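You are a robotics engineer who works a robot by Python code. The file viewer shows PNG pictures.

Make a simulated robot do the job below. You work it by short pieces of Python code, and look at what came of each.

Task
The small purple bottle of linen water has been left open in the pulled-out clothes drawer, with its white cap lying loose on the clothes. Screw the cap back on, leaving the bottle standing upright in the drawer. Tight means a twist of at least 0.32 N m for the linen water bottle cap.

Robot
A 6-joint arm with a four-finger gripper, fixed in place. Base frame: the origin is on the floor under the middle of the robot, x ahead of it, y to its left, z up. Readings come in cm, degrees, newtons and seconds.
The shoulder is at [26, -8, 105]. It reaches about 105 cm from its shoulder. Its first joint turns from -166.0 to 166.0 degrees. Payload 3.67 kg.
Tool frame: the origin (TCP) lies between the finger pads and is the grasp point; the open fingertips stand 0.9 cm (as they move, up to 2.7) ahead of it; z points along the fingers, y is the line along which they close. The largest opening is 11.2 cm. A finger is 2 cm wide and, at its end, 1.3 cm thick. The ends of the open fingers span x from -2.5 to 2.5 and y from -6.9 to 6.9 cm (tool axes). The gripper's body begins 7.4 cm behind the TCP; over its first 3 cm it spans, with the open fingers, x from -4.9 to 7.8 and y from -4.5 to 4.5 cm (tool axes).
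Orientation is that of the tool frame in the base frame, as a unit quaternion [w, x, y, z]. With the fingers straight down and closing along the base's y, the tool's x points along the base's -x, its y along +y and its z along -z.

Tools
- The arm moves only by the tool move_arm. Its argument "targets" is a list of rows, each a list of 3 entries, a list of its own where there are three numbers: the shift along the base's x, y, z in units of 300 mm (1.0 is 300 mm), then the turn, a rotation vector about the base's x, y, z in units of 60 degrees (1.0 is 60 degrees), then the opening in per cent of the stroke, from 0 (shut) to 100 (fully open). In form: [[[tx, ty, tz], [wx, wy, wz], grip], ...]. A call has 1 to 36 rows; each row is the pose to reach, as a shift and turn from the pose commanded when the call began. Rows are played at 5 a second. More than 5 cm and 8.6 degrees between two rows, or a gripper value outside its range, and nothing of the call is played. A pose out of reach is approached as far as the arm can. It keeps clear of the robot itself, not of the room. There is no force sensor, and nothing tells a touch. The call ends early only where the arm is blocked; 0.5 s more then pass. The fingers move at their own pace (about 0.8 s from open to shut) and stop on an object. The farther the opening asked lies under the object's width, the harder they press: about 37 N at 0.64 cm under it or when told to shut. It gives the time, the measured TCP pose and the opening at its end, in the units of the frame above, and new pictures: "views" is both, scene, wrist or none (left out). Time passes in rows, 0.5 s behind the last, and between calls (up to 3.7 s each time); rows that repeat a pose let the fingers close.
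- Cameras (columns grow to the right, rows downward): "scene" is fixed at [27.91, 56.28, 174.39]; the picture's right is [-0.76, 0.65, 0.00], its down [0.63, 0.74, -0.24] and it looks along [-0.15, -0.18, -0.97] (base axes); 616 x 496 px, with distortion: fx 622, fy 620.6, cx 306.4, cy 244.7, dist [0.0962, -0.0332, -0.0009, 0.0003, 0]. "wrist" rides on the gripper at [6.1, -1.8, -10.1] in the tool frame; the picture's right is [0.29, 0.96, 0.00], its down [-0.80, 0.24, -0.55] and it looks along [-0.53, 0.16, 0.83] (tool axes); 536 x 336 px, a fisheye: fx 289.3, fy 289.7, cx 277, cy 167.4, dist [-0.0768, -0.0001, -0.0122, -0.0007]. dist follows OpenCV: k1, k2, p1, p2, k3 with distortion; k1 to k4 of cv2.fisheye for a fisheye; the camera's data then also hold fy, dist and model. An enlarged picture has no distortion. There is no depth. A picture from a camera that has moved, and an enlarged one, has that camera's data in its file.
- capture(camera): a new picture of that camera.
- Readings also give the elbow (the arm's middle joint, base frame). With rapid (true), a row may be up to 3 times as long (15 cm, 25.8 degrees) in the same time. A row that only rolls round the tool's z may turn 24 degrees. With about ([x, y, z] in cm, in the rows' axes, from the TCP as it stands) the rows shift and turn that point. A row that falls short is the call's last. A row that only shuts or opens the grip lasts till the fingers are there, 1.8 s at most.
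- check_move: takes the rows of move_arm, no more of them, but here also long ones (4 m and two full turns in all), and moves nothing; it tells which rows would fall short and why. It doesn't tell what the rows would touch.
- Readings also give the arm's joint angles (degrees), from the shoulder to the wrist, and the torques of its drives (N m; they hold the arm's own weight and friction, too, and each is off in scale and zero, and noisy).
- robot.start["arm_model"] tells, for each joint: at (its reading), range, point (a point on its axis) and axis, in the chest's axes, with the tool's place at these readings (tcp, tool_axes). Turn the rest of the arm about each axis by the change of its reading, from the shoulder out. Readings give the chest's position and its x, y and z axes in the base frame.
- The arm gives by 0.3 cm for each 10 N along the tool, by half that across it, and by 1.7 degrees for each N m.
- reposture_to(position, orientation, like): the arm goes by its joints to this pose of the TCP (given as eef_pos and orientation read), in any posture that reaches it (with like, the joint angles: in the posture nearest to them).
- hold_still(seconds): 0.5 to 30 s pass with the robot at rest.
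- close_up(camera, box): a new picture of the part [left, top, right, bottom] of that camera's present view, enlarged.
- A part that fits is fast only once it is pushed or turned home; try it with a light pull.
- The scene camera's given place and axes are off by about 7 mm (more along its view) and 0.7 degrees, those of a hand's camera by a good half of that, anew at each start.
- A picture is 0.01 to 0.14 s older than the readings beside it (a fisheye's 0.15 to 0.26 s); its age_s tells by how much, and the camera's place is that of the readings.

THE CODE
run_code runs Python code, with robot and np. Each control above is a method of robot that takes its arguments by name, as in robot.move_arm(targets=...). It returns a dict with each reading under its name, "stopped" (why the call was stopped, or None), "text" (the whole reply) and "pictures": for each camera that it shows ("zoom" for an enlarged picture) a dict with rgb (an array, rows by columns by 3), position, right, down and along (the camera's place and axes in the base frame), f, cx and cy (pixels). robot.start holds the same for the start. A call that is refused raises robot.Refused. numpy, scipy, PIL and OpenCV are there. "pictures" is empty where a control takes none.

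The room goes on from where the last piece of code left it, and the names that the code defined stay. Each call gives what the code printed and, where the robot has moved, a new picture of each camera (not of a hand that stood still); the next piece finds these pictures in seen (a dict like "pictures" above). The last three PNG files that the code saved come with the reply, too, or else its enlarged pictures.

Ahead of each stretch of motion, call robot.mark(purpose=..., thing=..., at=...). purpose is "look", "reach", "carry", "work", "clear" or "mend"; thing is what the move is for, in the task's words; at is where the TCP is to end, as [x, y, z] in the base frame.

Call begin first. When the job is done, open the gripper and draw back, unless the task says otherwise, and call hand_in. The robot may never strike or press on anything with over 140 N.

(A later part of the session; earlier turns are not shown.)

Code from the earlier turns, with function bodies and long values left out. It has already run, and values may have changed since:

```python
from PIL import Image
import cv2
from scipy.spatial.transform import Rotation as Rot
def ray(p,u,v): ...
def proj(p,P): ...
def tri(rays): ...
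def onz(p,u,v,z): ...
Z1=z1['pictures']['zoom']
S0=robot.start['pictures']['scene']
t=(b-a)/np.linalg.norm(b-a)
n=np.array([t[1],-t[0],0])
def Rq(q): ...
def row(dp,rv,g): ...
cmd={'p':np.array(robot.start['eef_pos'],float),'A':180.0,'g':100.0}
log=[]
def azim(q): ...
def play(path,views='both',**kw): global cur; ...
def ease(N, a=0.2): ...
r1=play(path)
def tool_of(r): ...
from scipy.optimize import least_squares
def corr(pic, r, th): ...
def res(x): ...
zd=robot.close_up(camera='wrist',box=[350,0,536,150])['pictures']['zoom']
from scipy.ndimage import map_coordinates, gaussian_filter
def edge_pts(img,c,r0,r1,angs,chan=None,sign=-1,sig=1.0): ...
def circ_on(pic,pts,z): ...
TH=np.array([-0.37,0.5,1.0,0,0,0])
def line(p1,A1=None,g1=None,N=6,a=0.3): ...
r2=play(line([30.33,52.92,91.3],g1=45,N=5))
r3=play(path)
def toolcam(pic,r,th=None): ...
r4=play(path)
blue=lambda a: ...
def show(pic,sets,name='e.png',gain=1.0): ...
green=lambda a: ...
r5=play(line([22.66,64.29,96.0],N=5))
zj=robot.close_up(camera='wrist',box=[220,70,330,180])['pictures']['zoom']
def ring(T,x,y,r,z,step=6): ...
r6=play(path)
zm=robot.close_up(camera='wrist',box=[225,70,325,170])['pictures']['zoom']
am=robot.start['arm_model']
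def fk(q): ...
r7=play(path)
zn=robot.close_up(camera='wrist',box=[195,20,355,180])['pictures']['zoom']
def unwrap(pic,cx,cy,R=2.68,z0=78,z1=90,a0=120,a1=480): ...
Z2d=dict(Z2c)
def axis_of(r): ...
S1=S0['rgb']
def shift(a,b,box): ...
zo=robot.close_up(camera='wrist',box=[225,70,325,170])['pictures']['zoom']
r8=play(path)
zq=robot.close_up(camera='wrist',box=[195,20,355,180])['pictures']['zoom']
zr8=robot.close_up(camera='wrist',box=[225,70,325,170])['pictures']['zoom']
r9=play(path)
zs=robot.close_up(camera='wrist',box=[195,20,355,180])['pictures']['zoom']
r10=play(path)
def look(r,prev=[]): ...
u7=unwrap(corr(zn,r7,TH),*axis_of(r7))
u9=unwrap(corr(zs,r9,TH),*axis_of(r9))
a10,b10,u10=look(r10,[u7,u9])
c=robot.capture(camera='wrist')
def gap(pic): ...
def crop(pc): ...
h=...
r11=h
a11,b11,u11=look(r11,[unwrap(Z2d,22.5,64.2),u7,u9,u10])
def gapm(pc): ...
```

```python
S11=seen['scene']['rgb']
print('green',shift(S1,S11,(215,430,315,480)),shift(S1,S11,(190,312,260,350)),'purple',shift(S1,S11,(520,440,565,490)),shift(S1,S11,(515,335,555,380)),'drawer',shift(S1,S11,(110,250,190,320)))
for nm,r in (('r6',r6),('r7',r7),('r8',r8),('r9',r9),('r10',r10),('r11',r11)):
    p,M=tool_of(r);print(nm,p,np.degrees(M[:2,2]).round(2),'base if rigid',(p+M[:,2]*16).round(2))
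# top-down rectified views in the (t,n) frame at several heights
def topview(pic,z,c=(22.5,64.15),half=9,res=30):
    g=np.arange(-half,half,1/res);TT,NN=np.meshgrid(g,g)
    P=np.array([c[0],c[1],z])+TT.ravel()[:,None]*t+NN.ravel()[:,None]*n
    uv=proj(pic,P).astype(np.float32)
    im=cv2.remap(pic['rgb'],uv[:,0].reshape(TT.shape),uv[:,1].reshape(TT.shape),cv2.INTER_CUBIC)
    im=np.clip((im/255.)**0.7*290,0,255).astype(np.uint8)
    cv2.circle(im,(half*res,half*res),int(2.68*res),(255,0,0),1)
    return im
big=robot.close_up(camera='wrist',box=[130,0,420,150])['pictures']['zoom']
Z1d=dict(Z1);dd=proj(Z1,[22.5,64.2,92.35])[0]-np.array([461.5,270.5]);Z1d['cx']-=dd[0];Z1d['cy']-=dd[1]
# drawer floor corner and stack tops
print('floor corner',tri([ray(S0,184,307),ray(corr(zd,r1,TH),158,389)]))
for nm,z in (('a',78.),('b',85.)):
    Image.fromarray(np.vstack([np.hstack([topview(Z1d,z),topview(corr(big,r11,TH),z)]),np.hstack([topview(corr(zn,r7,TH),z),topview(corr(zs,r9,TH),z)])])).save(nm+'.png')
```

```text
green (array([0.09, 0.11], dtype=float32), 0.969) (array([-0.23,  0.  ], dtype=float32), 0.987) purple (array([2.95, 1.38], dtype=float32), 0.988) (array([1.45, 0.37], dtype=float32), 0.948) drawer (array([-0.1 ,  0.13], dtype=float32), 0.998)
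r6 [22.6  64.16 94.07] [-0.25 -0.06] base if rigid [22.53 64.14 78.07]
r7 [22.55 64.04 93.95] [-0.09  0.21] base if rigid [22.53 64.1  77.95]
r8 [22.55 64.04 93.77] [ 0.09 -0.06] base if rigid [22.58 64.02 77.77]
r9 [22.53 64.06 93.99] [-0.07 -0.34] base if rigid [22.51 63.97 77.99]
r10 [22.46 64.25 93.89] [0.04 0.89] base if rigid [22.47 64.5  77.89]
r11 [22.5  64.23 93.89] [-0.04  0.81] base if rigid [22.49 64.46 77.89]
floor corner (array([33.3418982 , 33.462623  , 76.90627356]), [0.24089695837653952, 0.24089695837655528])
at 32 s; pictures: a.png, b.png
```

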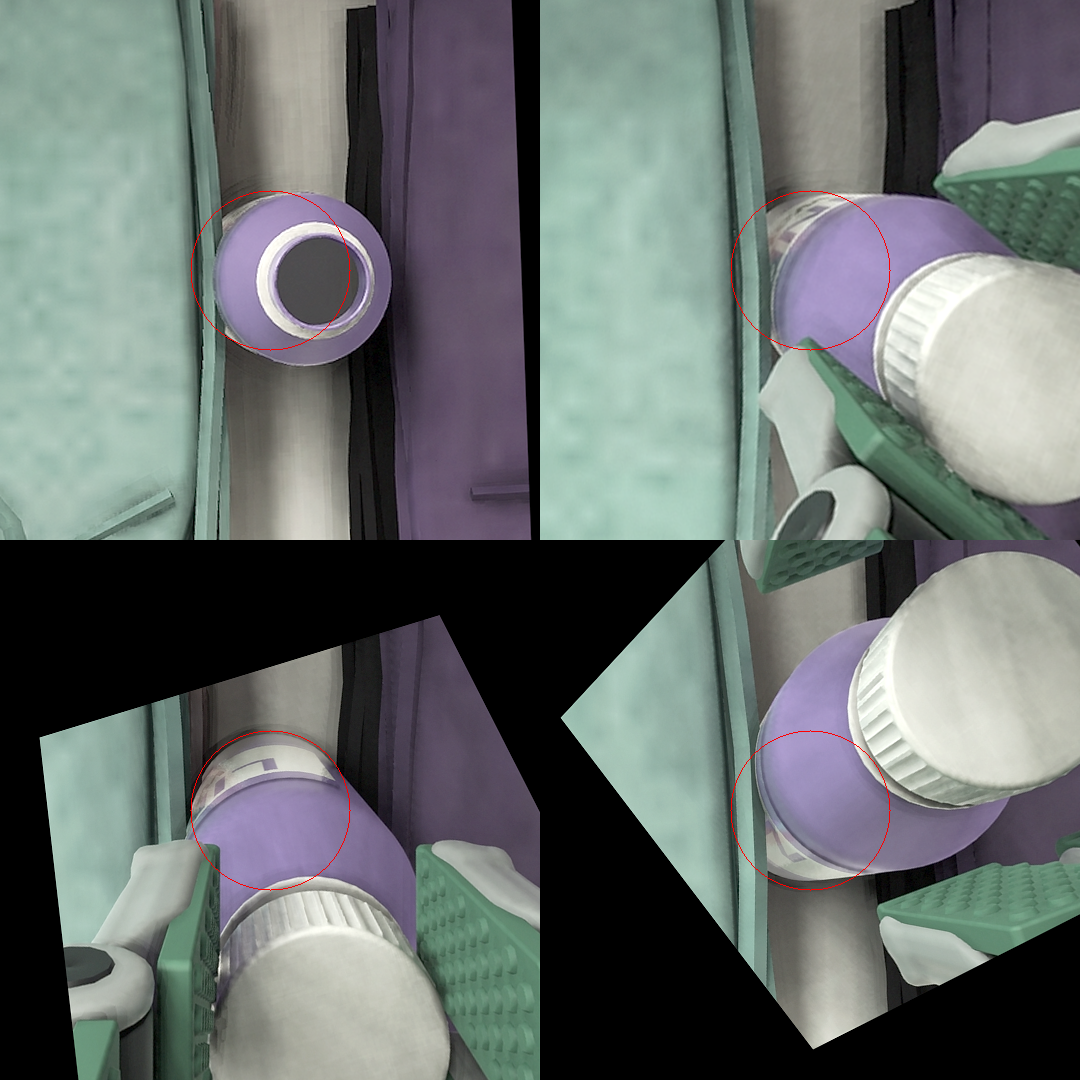

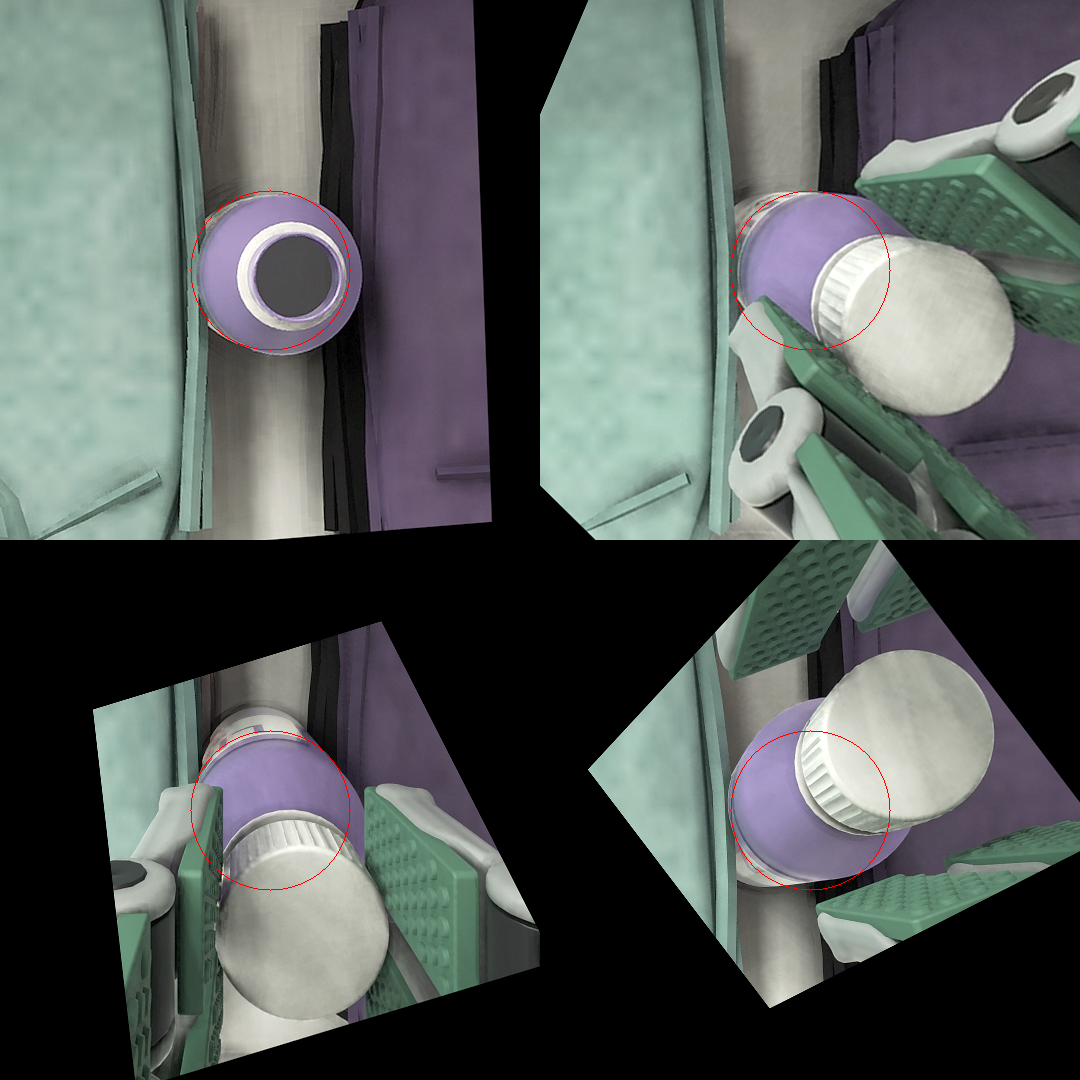

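```python
def fkR(q):
    R=np.eye(3);tt=np.zeros(3)
    for i in range(7):
        a=np.array(am['axis'][i],float);P=np.array(am['point'][i],float)
        if np.linalg.norm(a)>0:
            Ri=Rot.from_rotvec(a/np.linalg.norm(a)*np.radians(q[i]-am['at'][i])).as_matrix()
            tt=R@(P-Ri@P)+tt;R=R@Ri
    return R@np.array(am['tcp'])+tt,R@np.array(am['tool_axes']).T
q0=robot.start['joint angles'];pS,RS=fkR(q0)
idx=[0,1,3,4,5,6]
def ik(p,A,qi):
    Rt=Rot.from_euler('z',A-180,degrees=True).as_matrix()@RS
    pt=pS+np.array(p)-np.array(robot.start['eef_pos'])
    def f(x):
        q=np.zeros(7);q[idx]=x;pp,R=fkR(q)
        return np.r_[pp-pt,Rot.from_matrix(R@Rt.T).as_rotvec()*50]
    q=np.zeros(7);q[idx]=least_squares(f,np.array(qi)[idx]).x;return q
D=[('r1',r1,[30.6,52.65,99],335),('r2',r2,[30.33,52.92,91.3],335),('r3',r3,[30.28,53.04,87.83],335),('r4',r4,[22.5,63.95,100.3],335),('r5',r5,[22.66,64.29,96],335),('r6',r6,[22.71,64.14,93.9],335),('r7',r7,[22.71,64.14,93.58],225),('r8',r8,[22.68,64.14,93.03],111),('r9',r9,[22.65,64.12,93.75],335),('r10',r10,[22.62,64.13,92.73],275),('r11',r11,[22.62,64.13,92.73],275)]
for nm,r,p_,A in D:
    qc=ik(p_,A,r['joint angles']);p,M=tool_of(r)
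    print(nm,(np.array(r['joint angles'])-qc)[idx].round(2),np.array(r['joint torques'])[idx],(p-p_).round(2),np.degrees(M[:2,2]).round(2))
for nm,r in (('r8',r8),('r9',r9),('r10',r10)):
    S=r['pictures']['scene']['rgb'];print(nm,'purple',shift(S1,S,(520,440,565,490)),'green',shift(S1,S,(215,430,315,480)))
```

```text
r1 [-0.15 -0.45  0.32 -0.51 -0.    0.21] [  0.1  -23.57 -13.72  -1.61   0.1   -0.11] [-0.04 -0.08  0.17] [ 0.22 -0.05]
r2 [ 0.1  -0.22  0.1   0.18  0.19 -0.42] [ 7.300e-01 -2.495e+01 -1.196e+01 -1.400e+00  2.000e-02 -1.000e-02] [0.04 0.09 0.12] [-0.39 -0.15]
r3 [ 0.04 -0.4   0.42  0.07 -0.05 -0.35] [ 3.500e-01 -2.555e+01 -1.128e+01 -1.040e+00  1.100e-01 -1.000e-02] [ 0.11 -0.09  0.  ] [-0.25 -0.06]
r4 [-0.06 -0.34  0.2   0.1   0.02 -0.22] [  0.19 -29.47 -13.59  -1.67   0.12  -0.1 ] [-0.11 -0.01 -0.04] [-0.39 -0.15]
r5 [-0.02 -0.55  0.63  0.09 -0.11 -0.24] [ 7.000e-02 -2.931e+01 -1.375e+01 -1.640e+00  1.000e-02 -3.000e-02] [-0.07 -0.06  0.24] [-0.39 -0.15]
r6 [-0.04 -0.57  0.55  0.09 -0.11 -0.22] [  0.49 -28.37 -12.71  -1.34   0.26  -0.17] [-0.11  0.02  0.17] [-0.25 -0.06]
r7 [-0.22 -0.77  0.63 -0.13 -0.34  0.13] [  0.33 -24.19 -10.42  -0.91   0.05   0.  ] [-0.16 -0.1   0.37] [-0.09  0.21]
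r8 [-0.08 -0.62 -0.14 -0.11  0.8  -0.12] [  0.51 -20.62  -8.32  -0.2   -0.54  -0.14] [-0.13 -0.1   0.74] [ 0.09 -0.06]
r9 [-0.19 -0.41  0.31 -0.11  0.28 -0.17] [ 1.160e+00 -2.929e+01 -1.403e+01 -1.630e+00  1.400e-01  2.000e-02] [-0.12 -0.06  0.24] [-0.07 -0.34]
r10 [-0.16 -1.12  0.19 -0.18  0.05 -0.41] [  0.21 -15.82  -3.4    0.12   0.69  -0.08] [-0.16  0.12  1.16] [0.04 0.89]
r11 [-0.06 -1.12  0.29 -0.08  0.05 -0.01] [  0.92 -16.09  -3.89  -0.28   0.4    0.05] [-0.12  0.1   1.16] [-0.04  0.81]
r8 purple (array([-0.09,  0.18], dtype=float32), 0.991) green (array([ 0.01, -0.01], dtype=float32), 0.977)
r9 purple (array([-0.11,  0.39], dtype=float32), 0.981) green (array([0.05, 0.01], dtype=float32), 0.975)
r10 purple (array([3.02, 1.59], dtype=float32), 0.969) green (array([0.11, 0.11], dtype=float32), 0.968)
at 32 s; pictures: none, as the robot has not moved
```

```python
robot.mark(purpose='mend',thing='let the bottle settle flat and regrip the cap',at=[22.45,64.4,93.85])
pq=np.array([22.56,64.42,93.62])
r12=play([(np.array([22.6,64.28,93.2]),275,0),(pq,275,0),(pq,275,42),(pq,275,42)])
a12,b12,u12=look(r12,[u11])
```

```text
time_s: 32.8
eef_pos: [22.47, 64.47, 93.51]
orientation: [0.0, 0.738, -0.674, -0.001]
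gripper_width: 4.65
joint angles: [-98.3, 51.5, 0.0, 61.1, 0.0, 67.3, 3.1]
joint torques: [0.93, -30.02, -0.17, -13.78, -1.66, 0.12, -0.04]
elbow: [20.66, 27.38, 128.3]
joints allow a turn about the tool's z of: [170.0, -170.0]
chest position: [26.15, 0.25, 104.9]
chest axes: [[1.0, 0.0, -0.0009], [0.0, 1.0, -0.0017], [0.0009, 0.0017, 1.0]]
stopped None cmd {'p': array([22.56, 64.42, 93.62]), 'A': 275, 'g': 42} A meas 275.19034207577835
at 33 s; pictures: scene, wrist, u.png, e.png, e2.png
```

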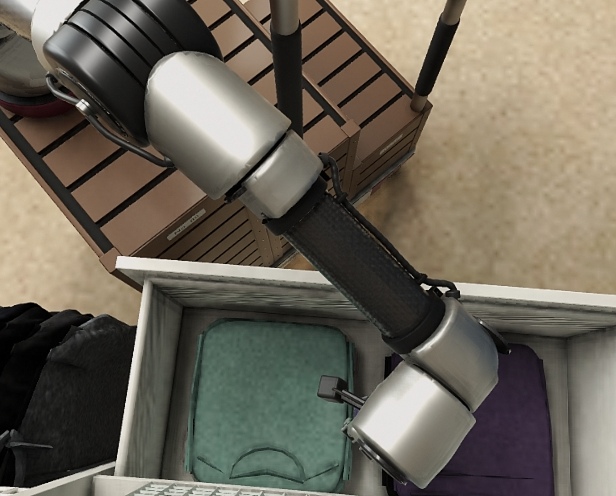

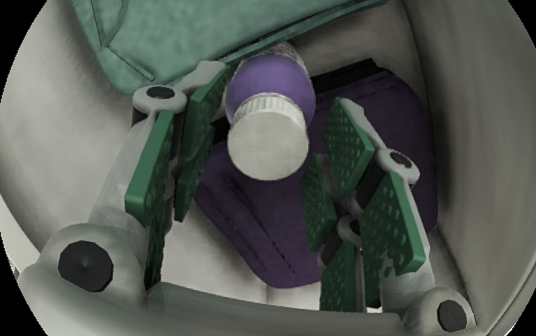

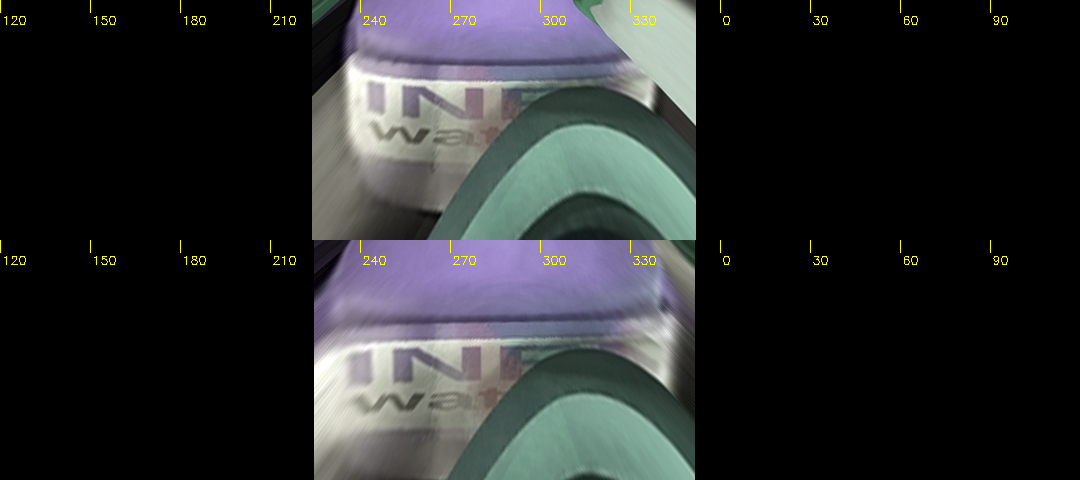

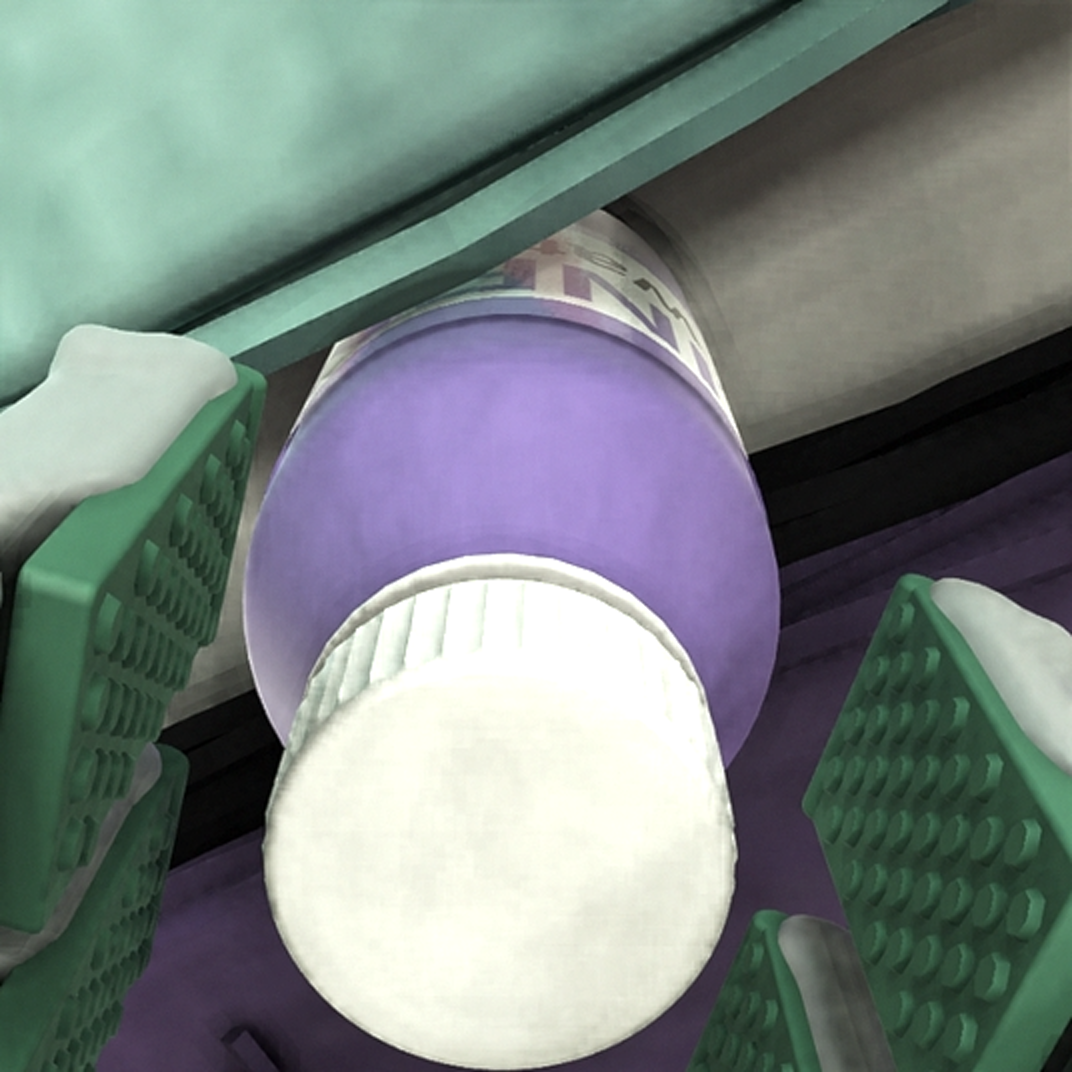

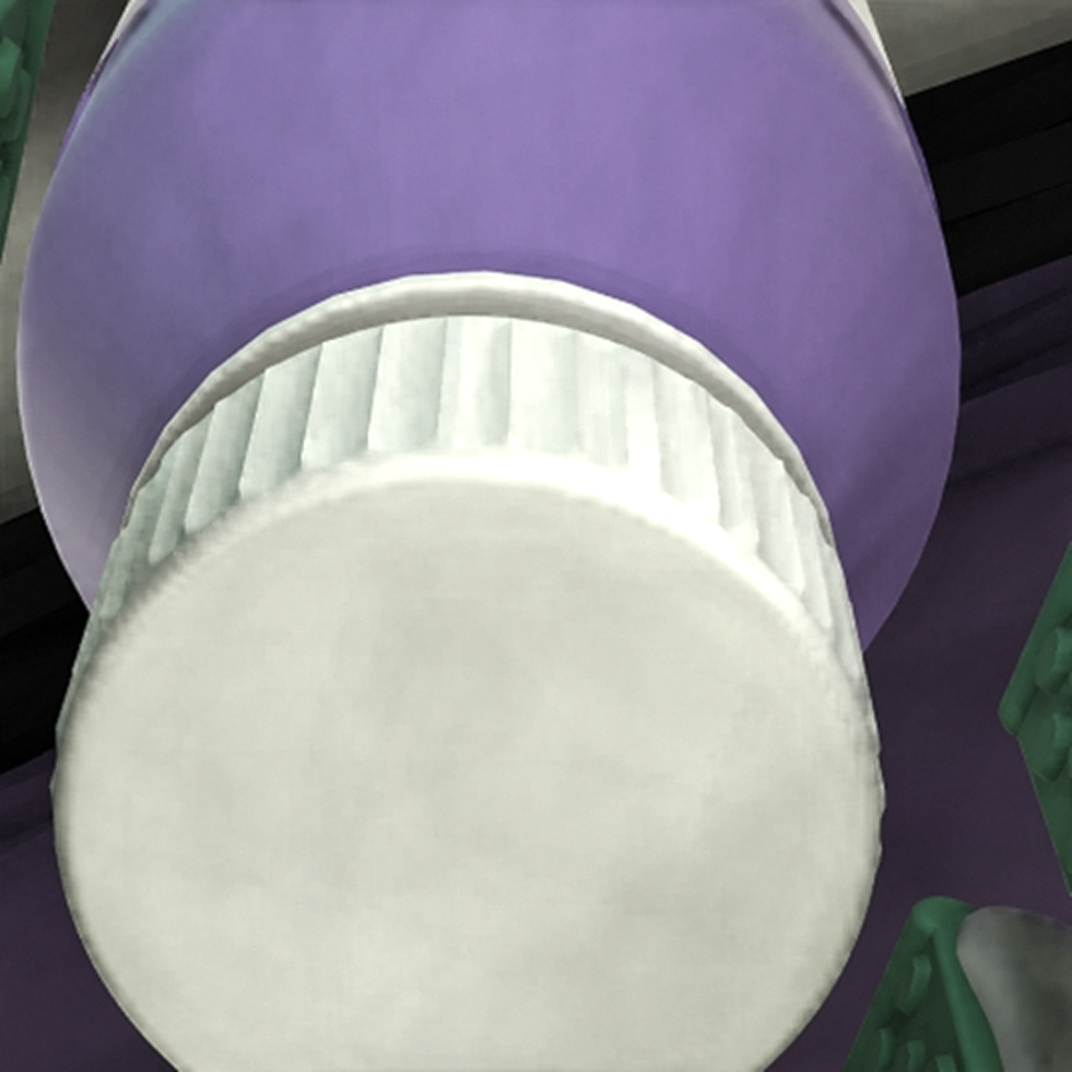

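```python
Tref=toolcam(zj,r5)
def tc(pic):
    q=dict(pic)
    for k in('position','right','down','along'): q[k]=Tref[k]
    return q
def capfit(pic,r=1.69):
    T=tc(pic);c=proj(T,[-0.05,0.05,1.4])[0];rad=np.linalg.norm(proj(T,[-0.05,1.75,1.4])[0]-c)
    e=edge_pts(pic['rgb'],c,rad*0.85,rad*1.15,np.arange(0,181,4),chan=green,sign=-1)
    f=least_squares(lambda x:np.linalg.norm(np.array([onz(T,u,v,x[2])[:2] for u,v in e])-x[:2],axis=1)-r,[0,0,1.4],loss='cauchy',f_scale=0.01)
    return f.x.round(3),np.median(np.abs(f.fun)).round(4)
zt12=robot.close_up(camera='wrist',box=[215,85,320,190])['pictures']['zoom']
for nm,pc in (('r8',zq),('r9',zs),('r11',a11),('r12',a12),('r12b',zt12)): print(nm,capfit(pc))
print(gapm(b12))
```

```text
r8 (array([-0.13 ,  0.047,  1.581]), np.float64(0.0256))
r9 (array([-0.21 ,  0.059,  1.616]), np.float64(0.005))
r11 (array([-0.313,  0.065,  1.762]), np.float64(0.0109))
r12 (array([-0.213,  0.106,  1.395]), np.float64(0.0019))
r12b (array([-0.206,  0.106,  1.381]), np.float64(0.0019))
(np.float64(22.12), array([22.1, 22.2, 22.4, 21.8, 21.9, 21.8, 21.7, 21.9, 21.8, 22.1, 22.3,
       22.4, 22.5, 22.2, 21.8, 22.2, 21.9, 22.2, 22.2, 22.7]))
at 33 s; pictures: 064_zoom.png
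```

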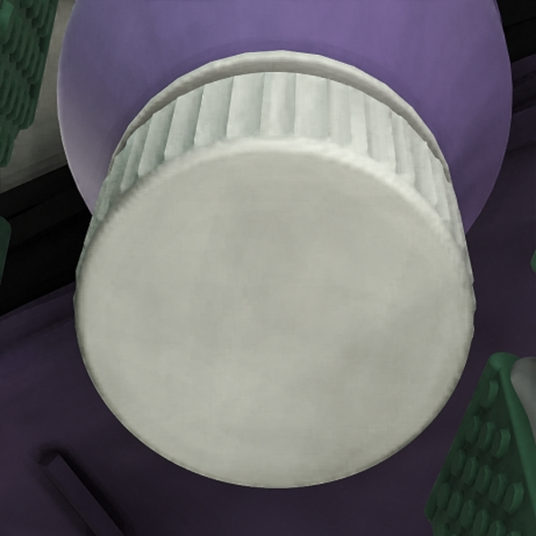

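```python
cmd['tilt']=np.zeros(2)
def Rcmd(A,tilt):
    # tilt: where the tool's z leans to in base x,y (degrees)
    return Rot.from_rotvec(np.radians([tilt[1],-tilt[0],0]))*Rot.from_euler('z',A,degrees=True)
def play2(path,views='none'):
    R0=Rcmd(cmd['A'],cmd['tilt'])
    rows=[row(np.array(p)-cmd['p'],np.degrees((Rcmd(A,tl)*R0.inv()).as_rotvec()),g) for p,A,g,tl in path]
    r=robot.move_arm(targets=rows,views=views)
    p,A,g,tl=path[-1];cmd.update(p=np.array(p,float),A=A,g=g,tilt=np.array(tl,float));log.append(r)
    rep(r);return r
def rep(r):
    p,M=tool_of(r)
    print(r['time_s'],'pos',p,'dev',(p-cmd['p']).round(2),'tilt',np.degrees(M[:2,2]).round(2),'A',round(azim(r['orientation']),2),'w',r['gripper_width'],'tq',np.array(r['joint torques'])[idx],'q',r['joint angles'],r['stopped'])
rep(r12)
robot.mark(purpose='work',thing='press the bottle flat and screw the white cap tight',at=[22.42,64.5,93.55])
xy=np.array([22.52,64.46]);z0=93.65
r13=play2([(np.r_[xy,z0],275,42,(0,0)),(np.r_[xy,z0],275,0,(0,0)),(np.r_[xy,z0-.4],275,0,(0,0)),(np.r_[xy,z0-.9],275,0,(0,0)),(np.r_[xy,z0-1.3],275,0,(0,0))])
a13,b13,u13=look(r13,[u12]);print(gapm(b13)[0],capfit(a13))
```

```text
32.8 pos [22.47 64.47 93.51] dev [-0.09  0.05 -0.11] tilt [-0.08  0.08] A 275.19 w 4.65 tq [  0.93 -30.02 -13.78  -1.66   0.12  -0.04] q [-98.3, 51.5, 0.0, 61.1, 0.0, 67.3, 3.1] None
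34.7 pos [22.44 64.38 93.75] dev [-0.08 -0.08  1.4 ] tilt [0.06 0.41] A 275.11 w 3.2 tq [  0.05 -15.12  -3.59   0.4   -0.48  -0.07] q [-98.4, 51.6, 0.0, 61.1, -0.1, 66.9, 3.3] None
22.6 (array([-0.275,  0.049,  1.49 ]), np.float64(0.0026))
at 35 s; pictures: scene, wrist, u.png, e.png, e2.png
```

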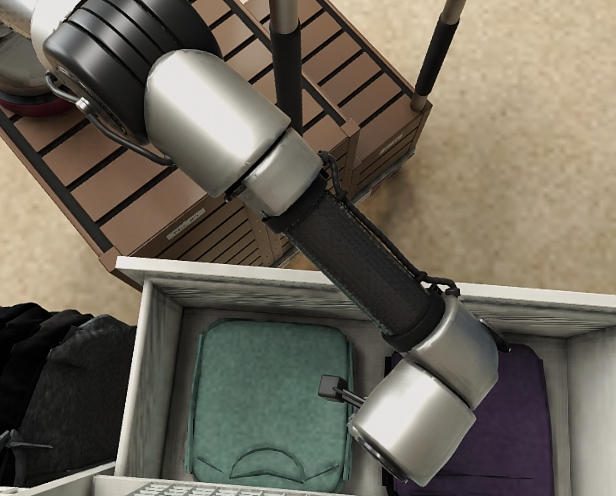

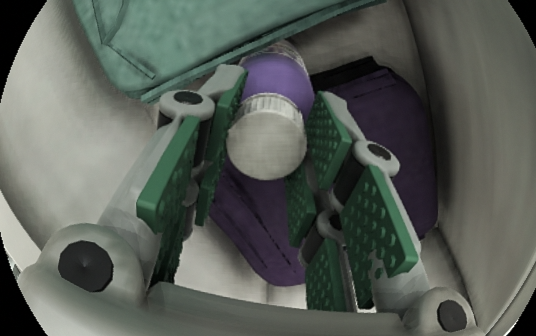

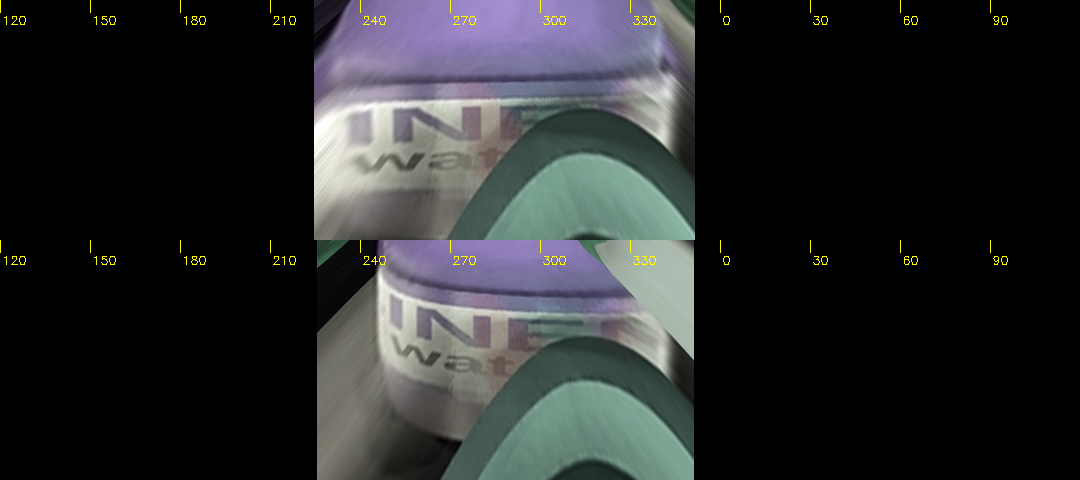

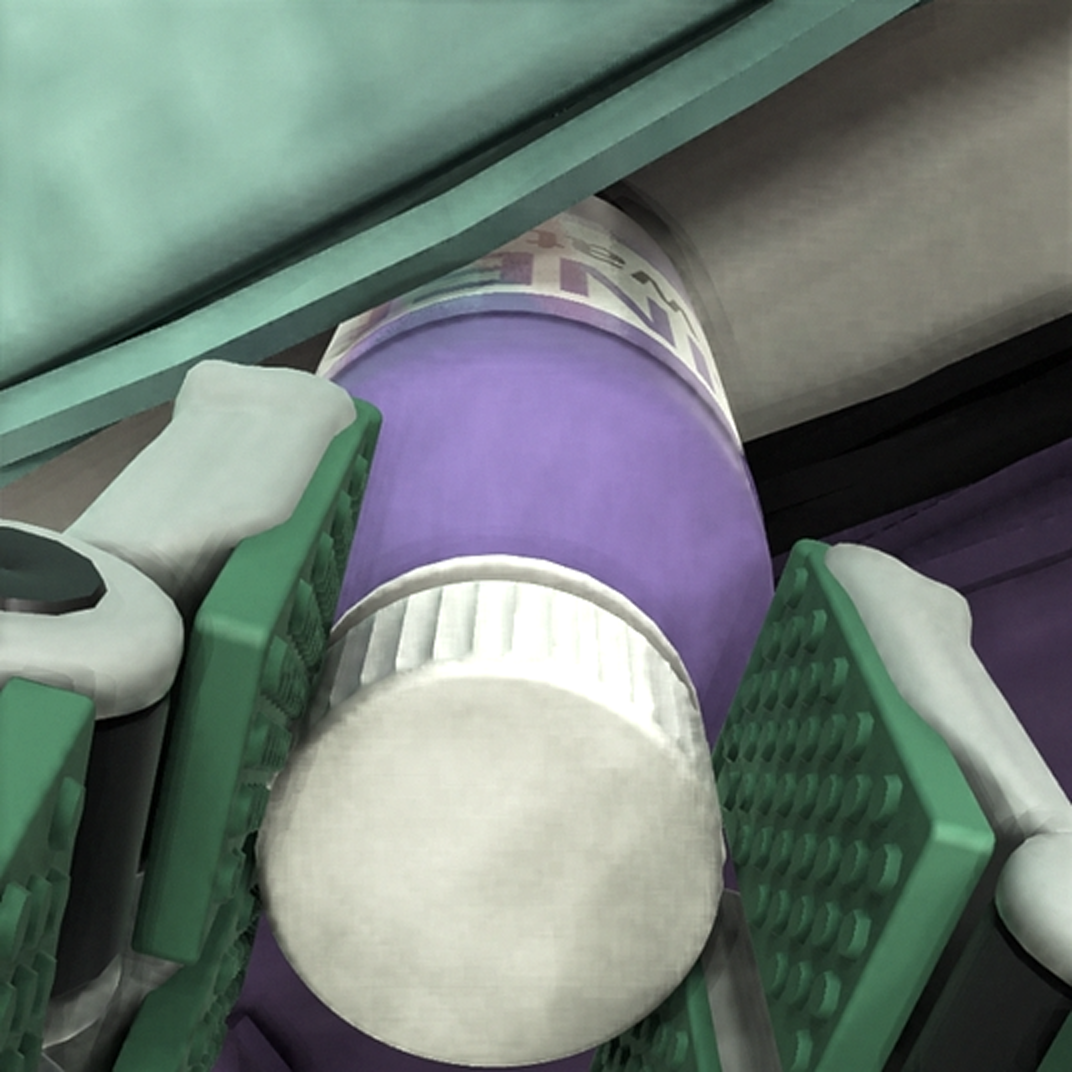

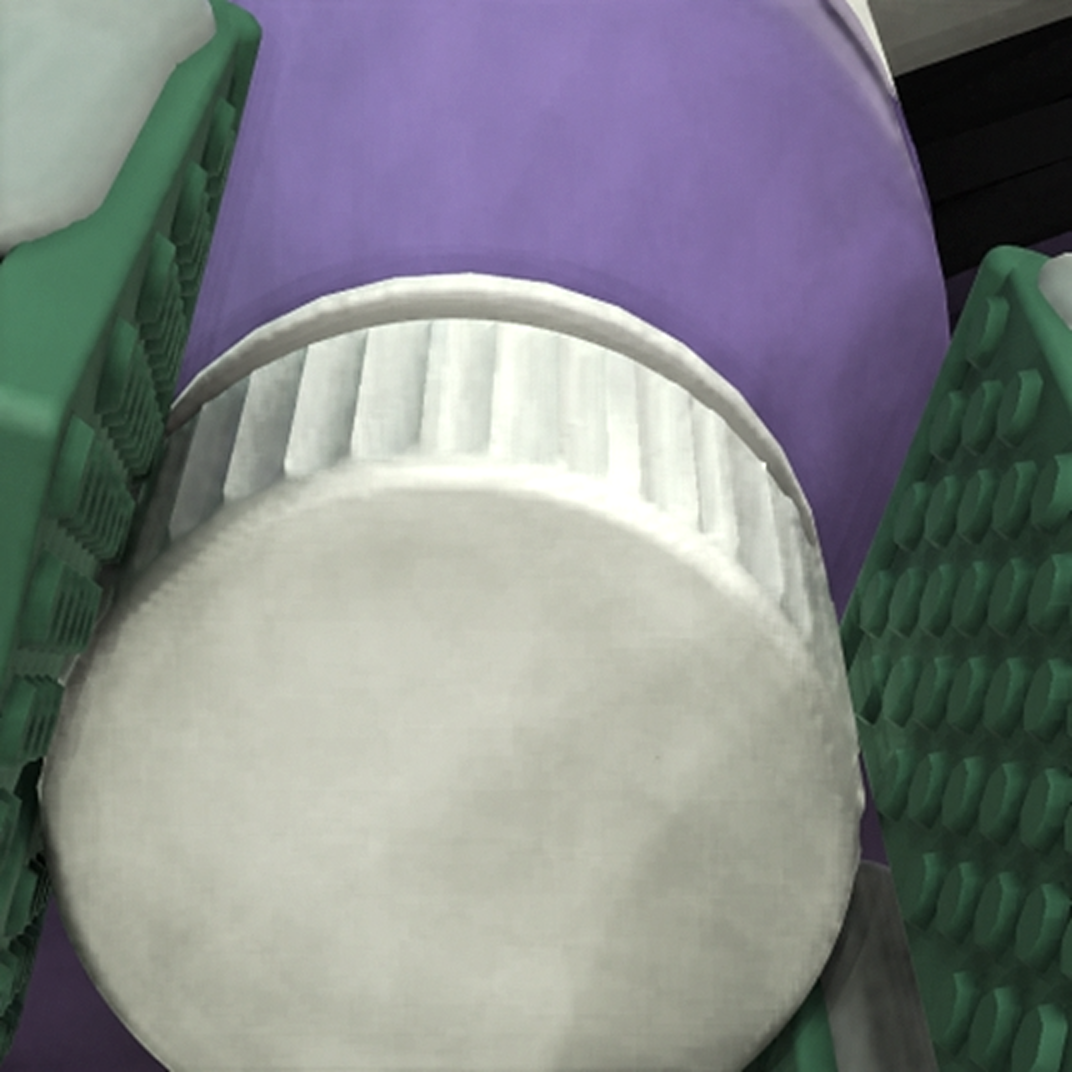

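```python
r14=play2([(np.r_[22.53,64.47,92.2],275,0,(0.05,-0.6)),(np.r_[22.54,64.48,92.0],275,0,(0.1,-1.15)),(np.r_[22.54,64.48,92.0],275,0,(0.1,-1.15))])
a14,b14,u14=look(r14,[u12]);print(gapm(b14)[0],capfit(a14))
```

```text
35.4 pos [22.29 64.5  93.71] dev [-0.25  0.02  1.71] tilt [ 0.01 -0.16] A 275.19 w 3.2 tq [  0.32 -11.24   0.36   1.15  -0.24  -0.15] q [-98.4, 52.2, 0.0, 59.8, -0.2, 68.2, 3.3] None
22.78 (array([-0.271,  0.049,  1.485]), np.float64(0.0025))
at 35 s; pictures: scene, wrist, u.png, e.png, e2.png
```

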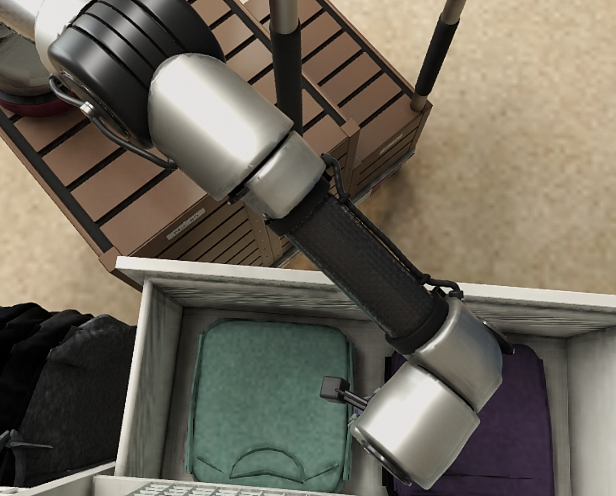

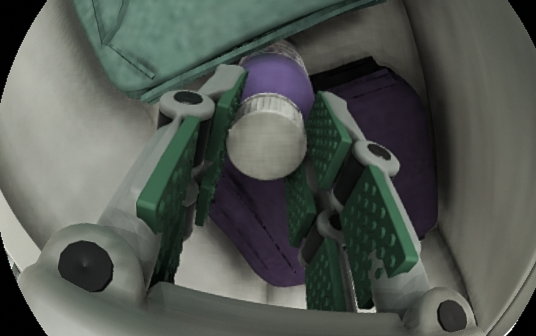

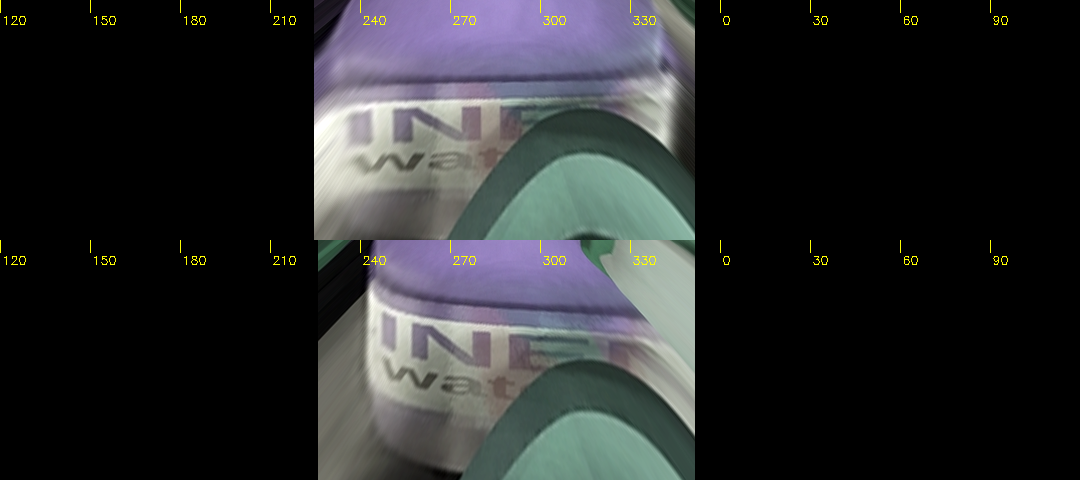

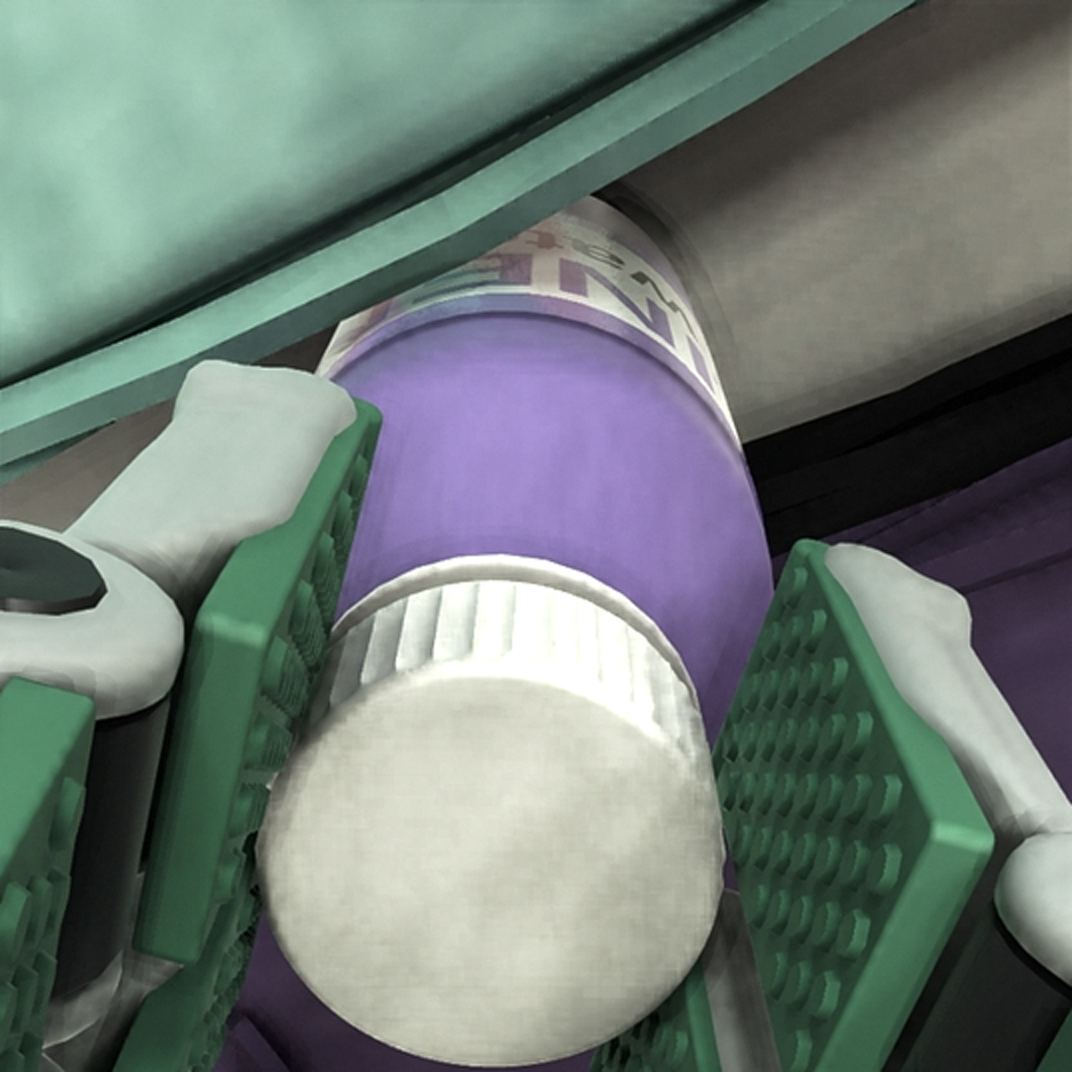

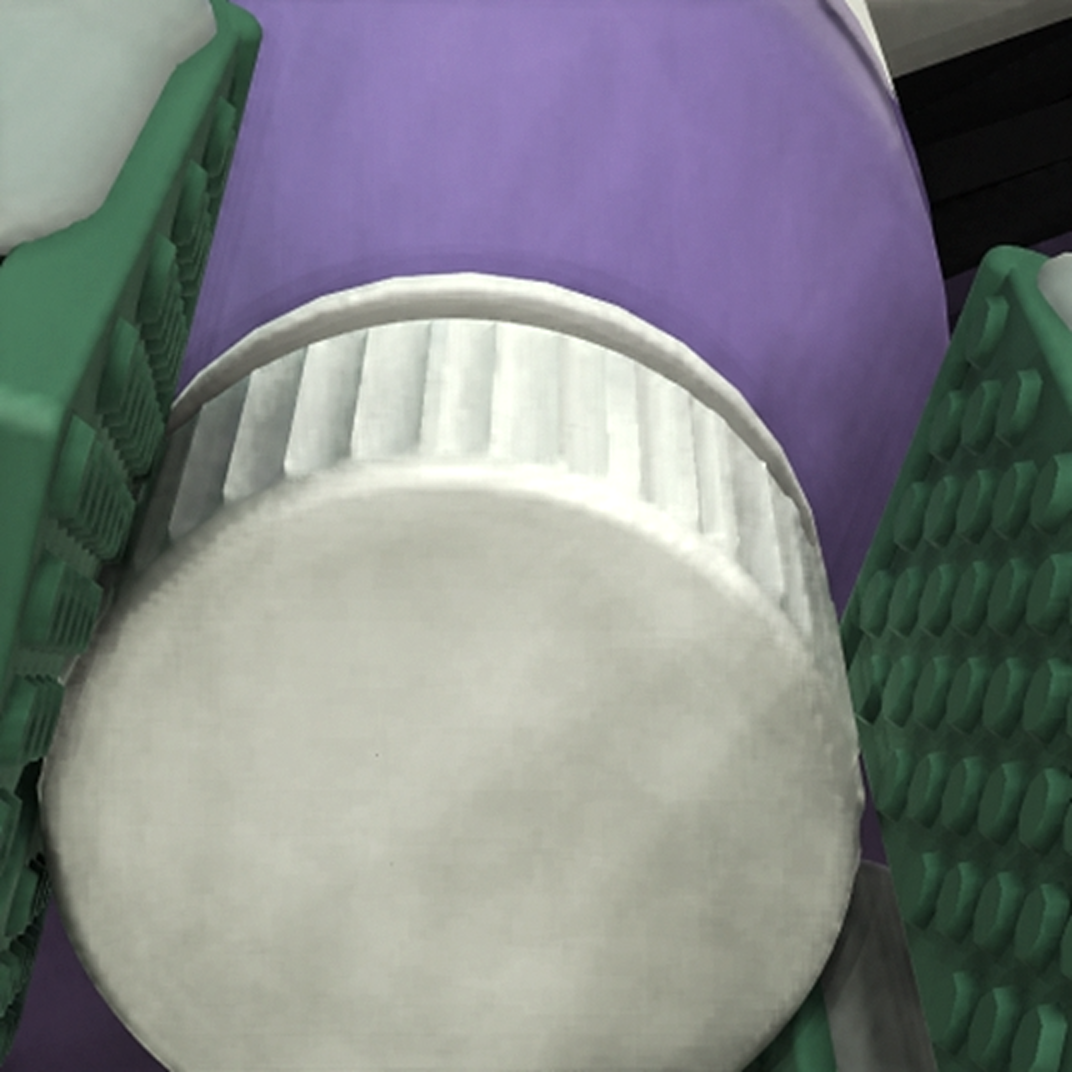

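```python
r15=robot.hold_still(seconds=0.5);rep(r15)
a15,b15,u15=look(r15,[u12]);print(gapm(b15)[0],capfit(a15))
ims=[a12['rgb'],a13['rgb'],a15['rgb']]
for nm,pc in (('r13',a13),('r15',a15)):
    print(nm,'cloth',shift(a12['rgb'],pc['rgb'],(380,20,520,240)),'label',shift(a12['rgb'],pc['rgb'],(265,120,345,175)),'collar',shift(a12['rgb'],pc['rgb'],(200,265,310,330)))
```

```text
35.9 pos [22.31 64.48 93.71] dev [-0.23  0.    1.71] tilt [ 0.01 -0.16] A 275.19 w 3.2 tq [  0.63 -10.97  -0.7    1.08  -0.26  -0.04] q [-98.4, 52.2, 0.0, 59.9, -0.1, 68.1, 3.3] None
22.3 (array([-0.266,  0.048,  1.481]), np.float64(0.0028))
r13 cloth (array([-2.72, -5.82], dtype=float32), 0.997) label (array([-1.14, -2.29], dtype=float32), 0.952) collar (array([-4.46,  0.49], dtype=float32), 0.932)
r15 cloth (array([-3.22, -3.48], dtype=float32), 0.996) label (array([-2.15, -0.87], dtype=float32), 0.974) collar (array([-4.43,  0.32], dtype=float32), 0.947)
at 36 s; pictures: scene, wrist, u.png, e.png, e2.png
```

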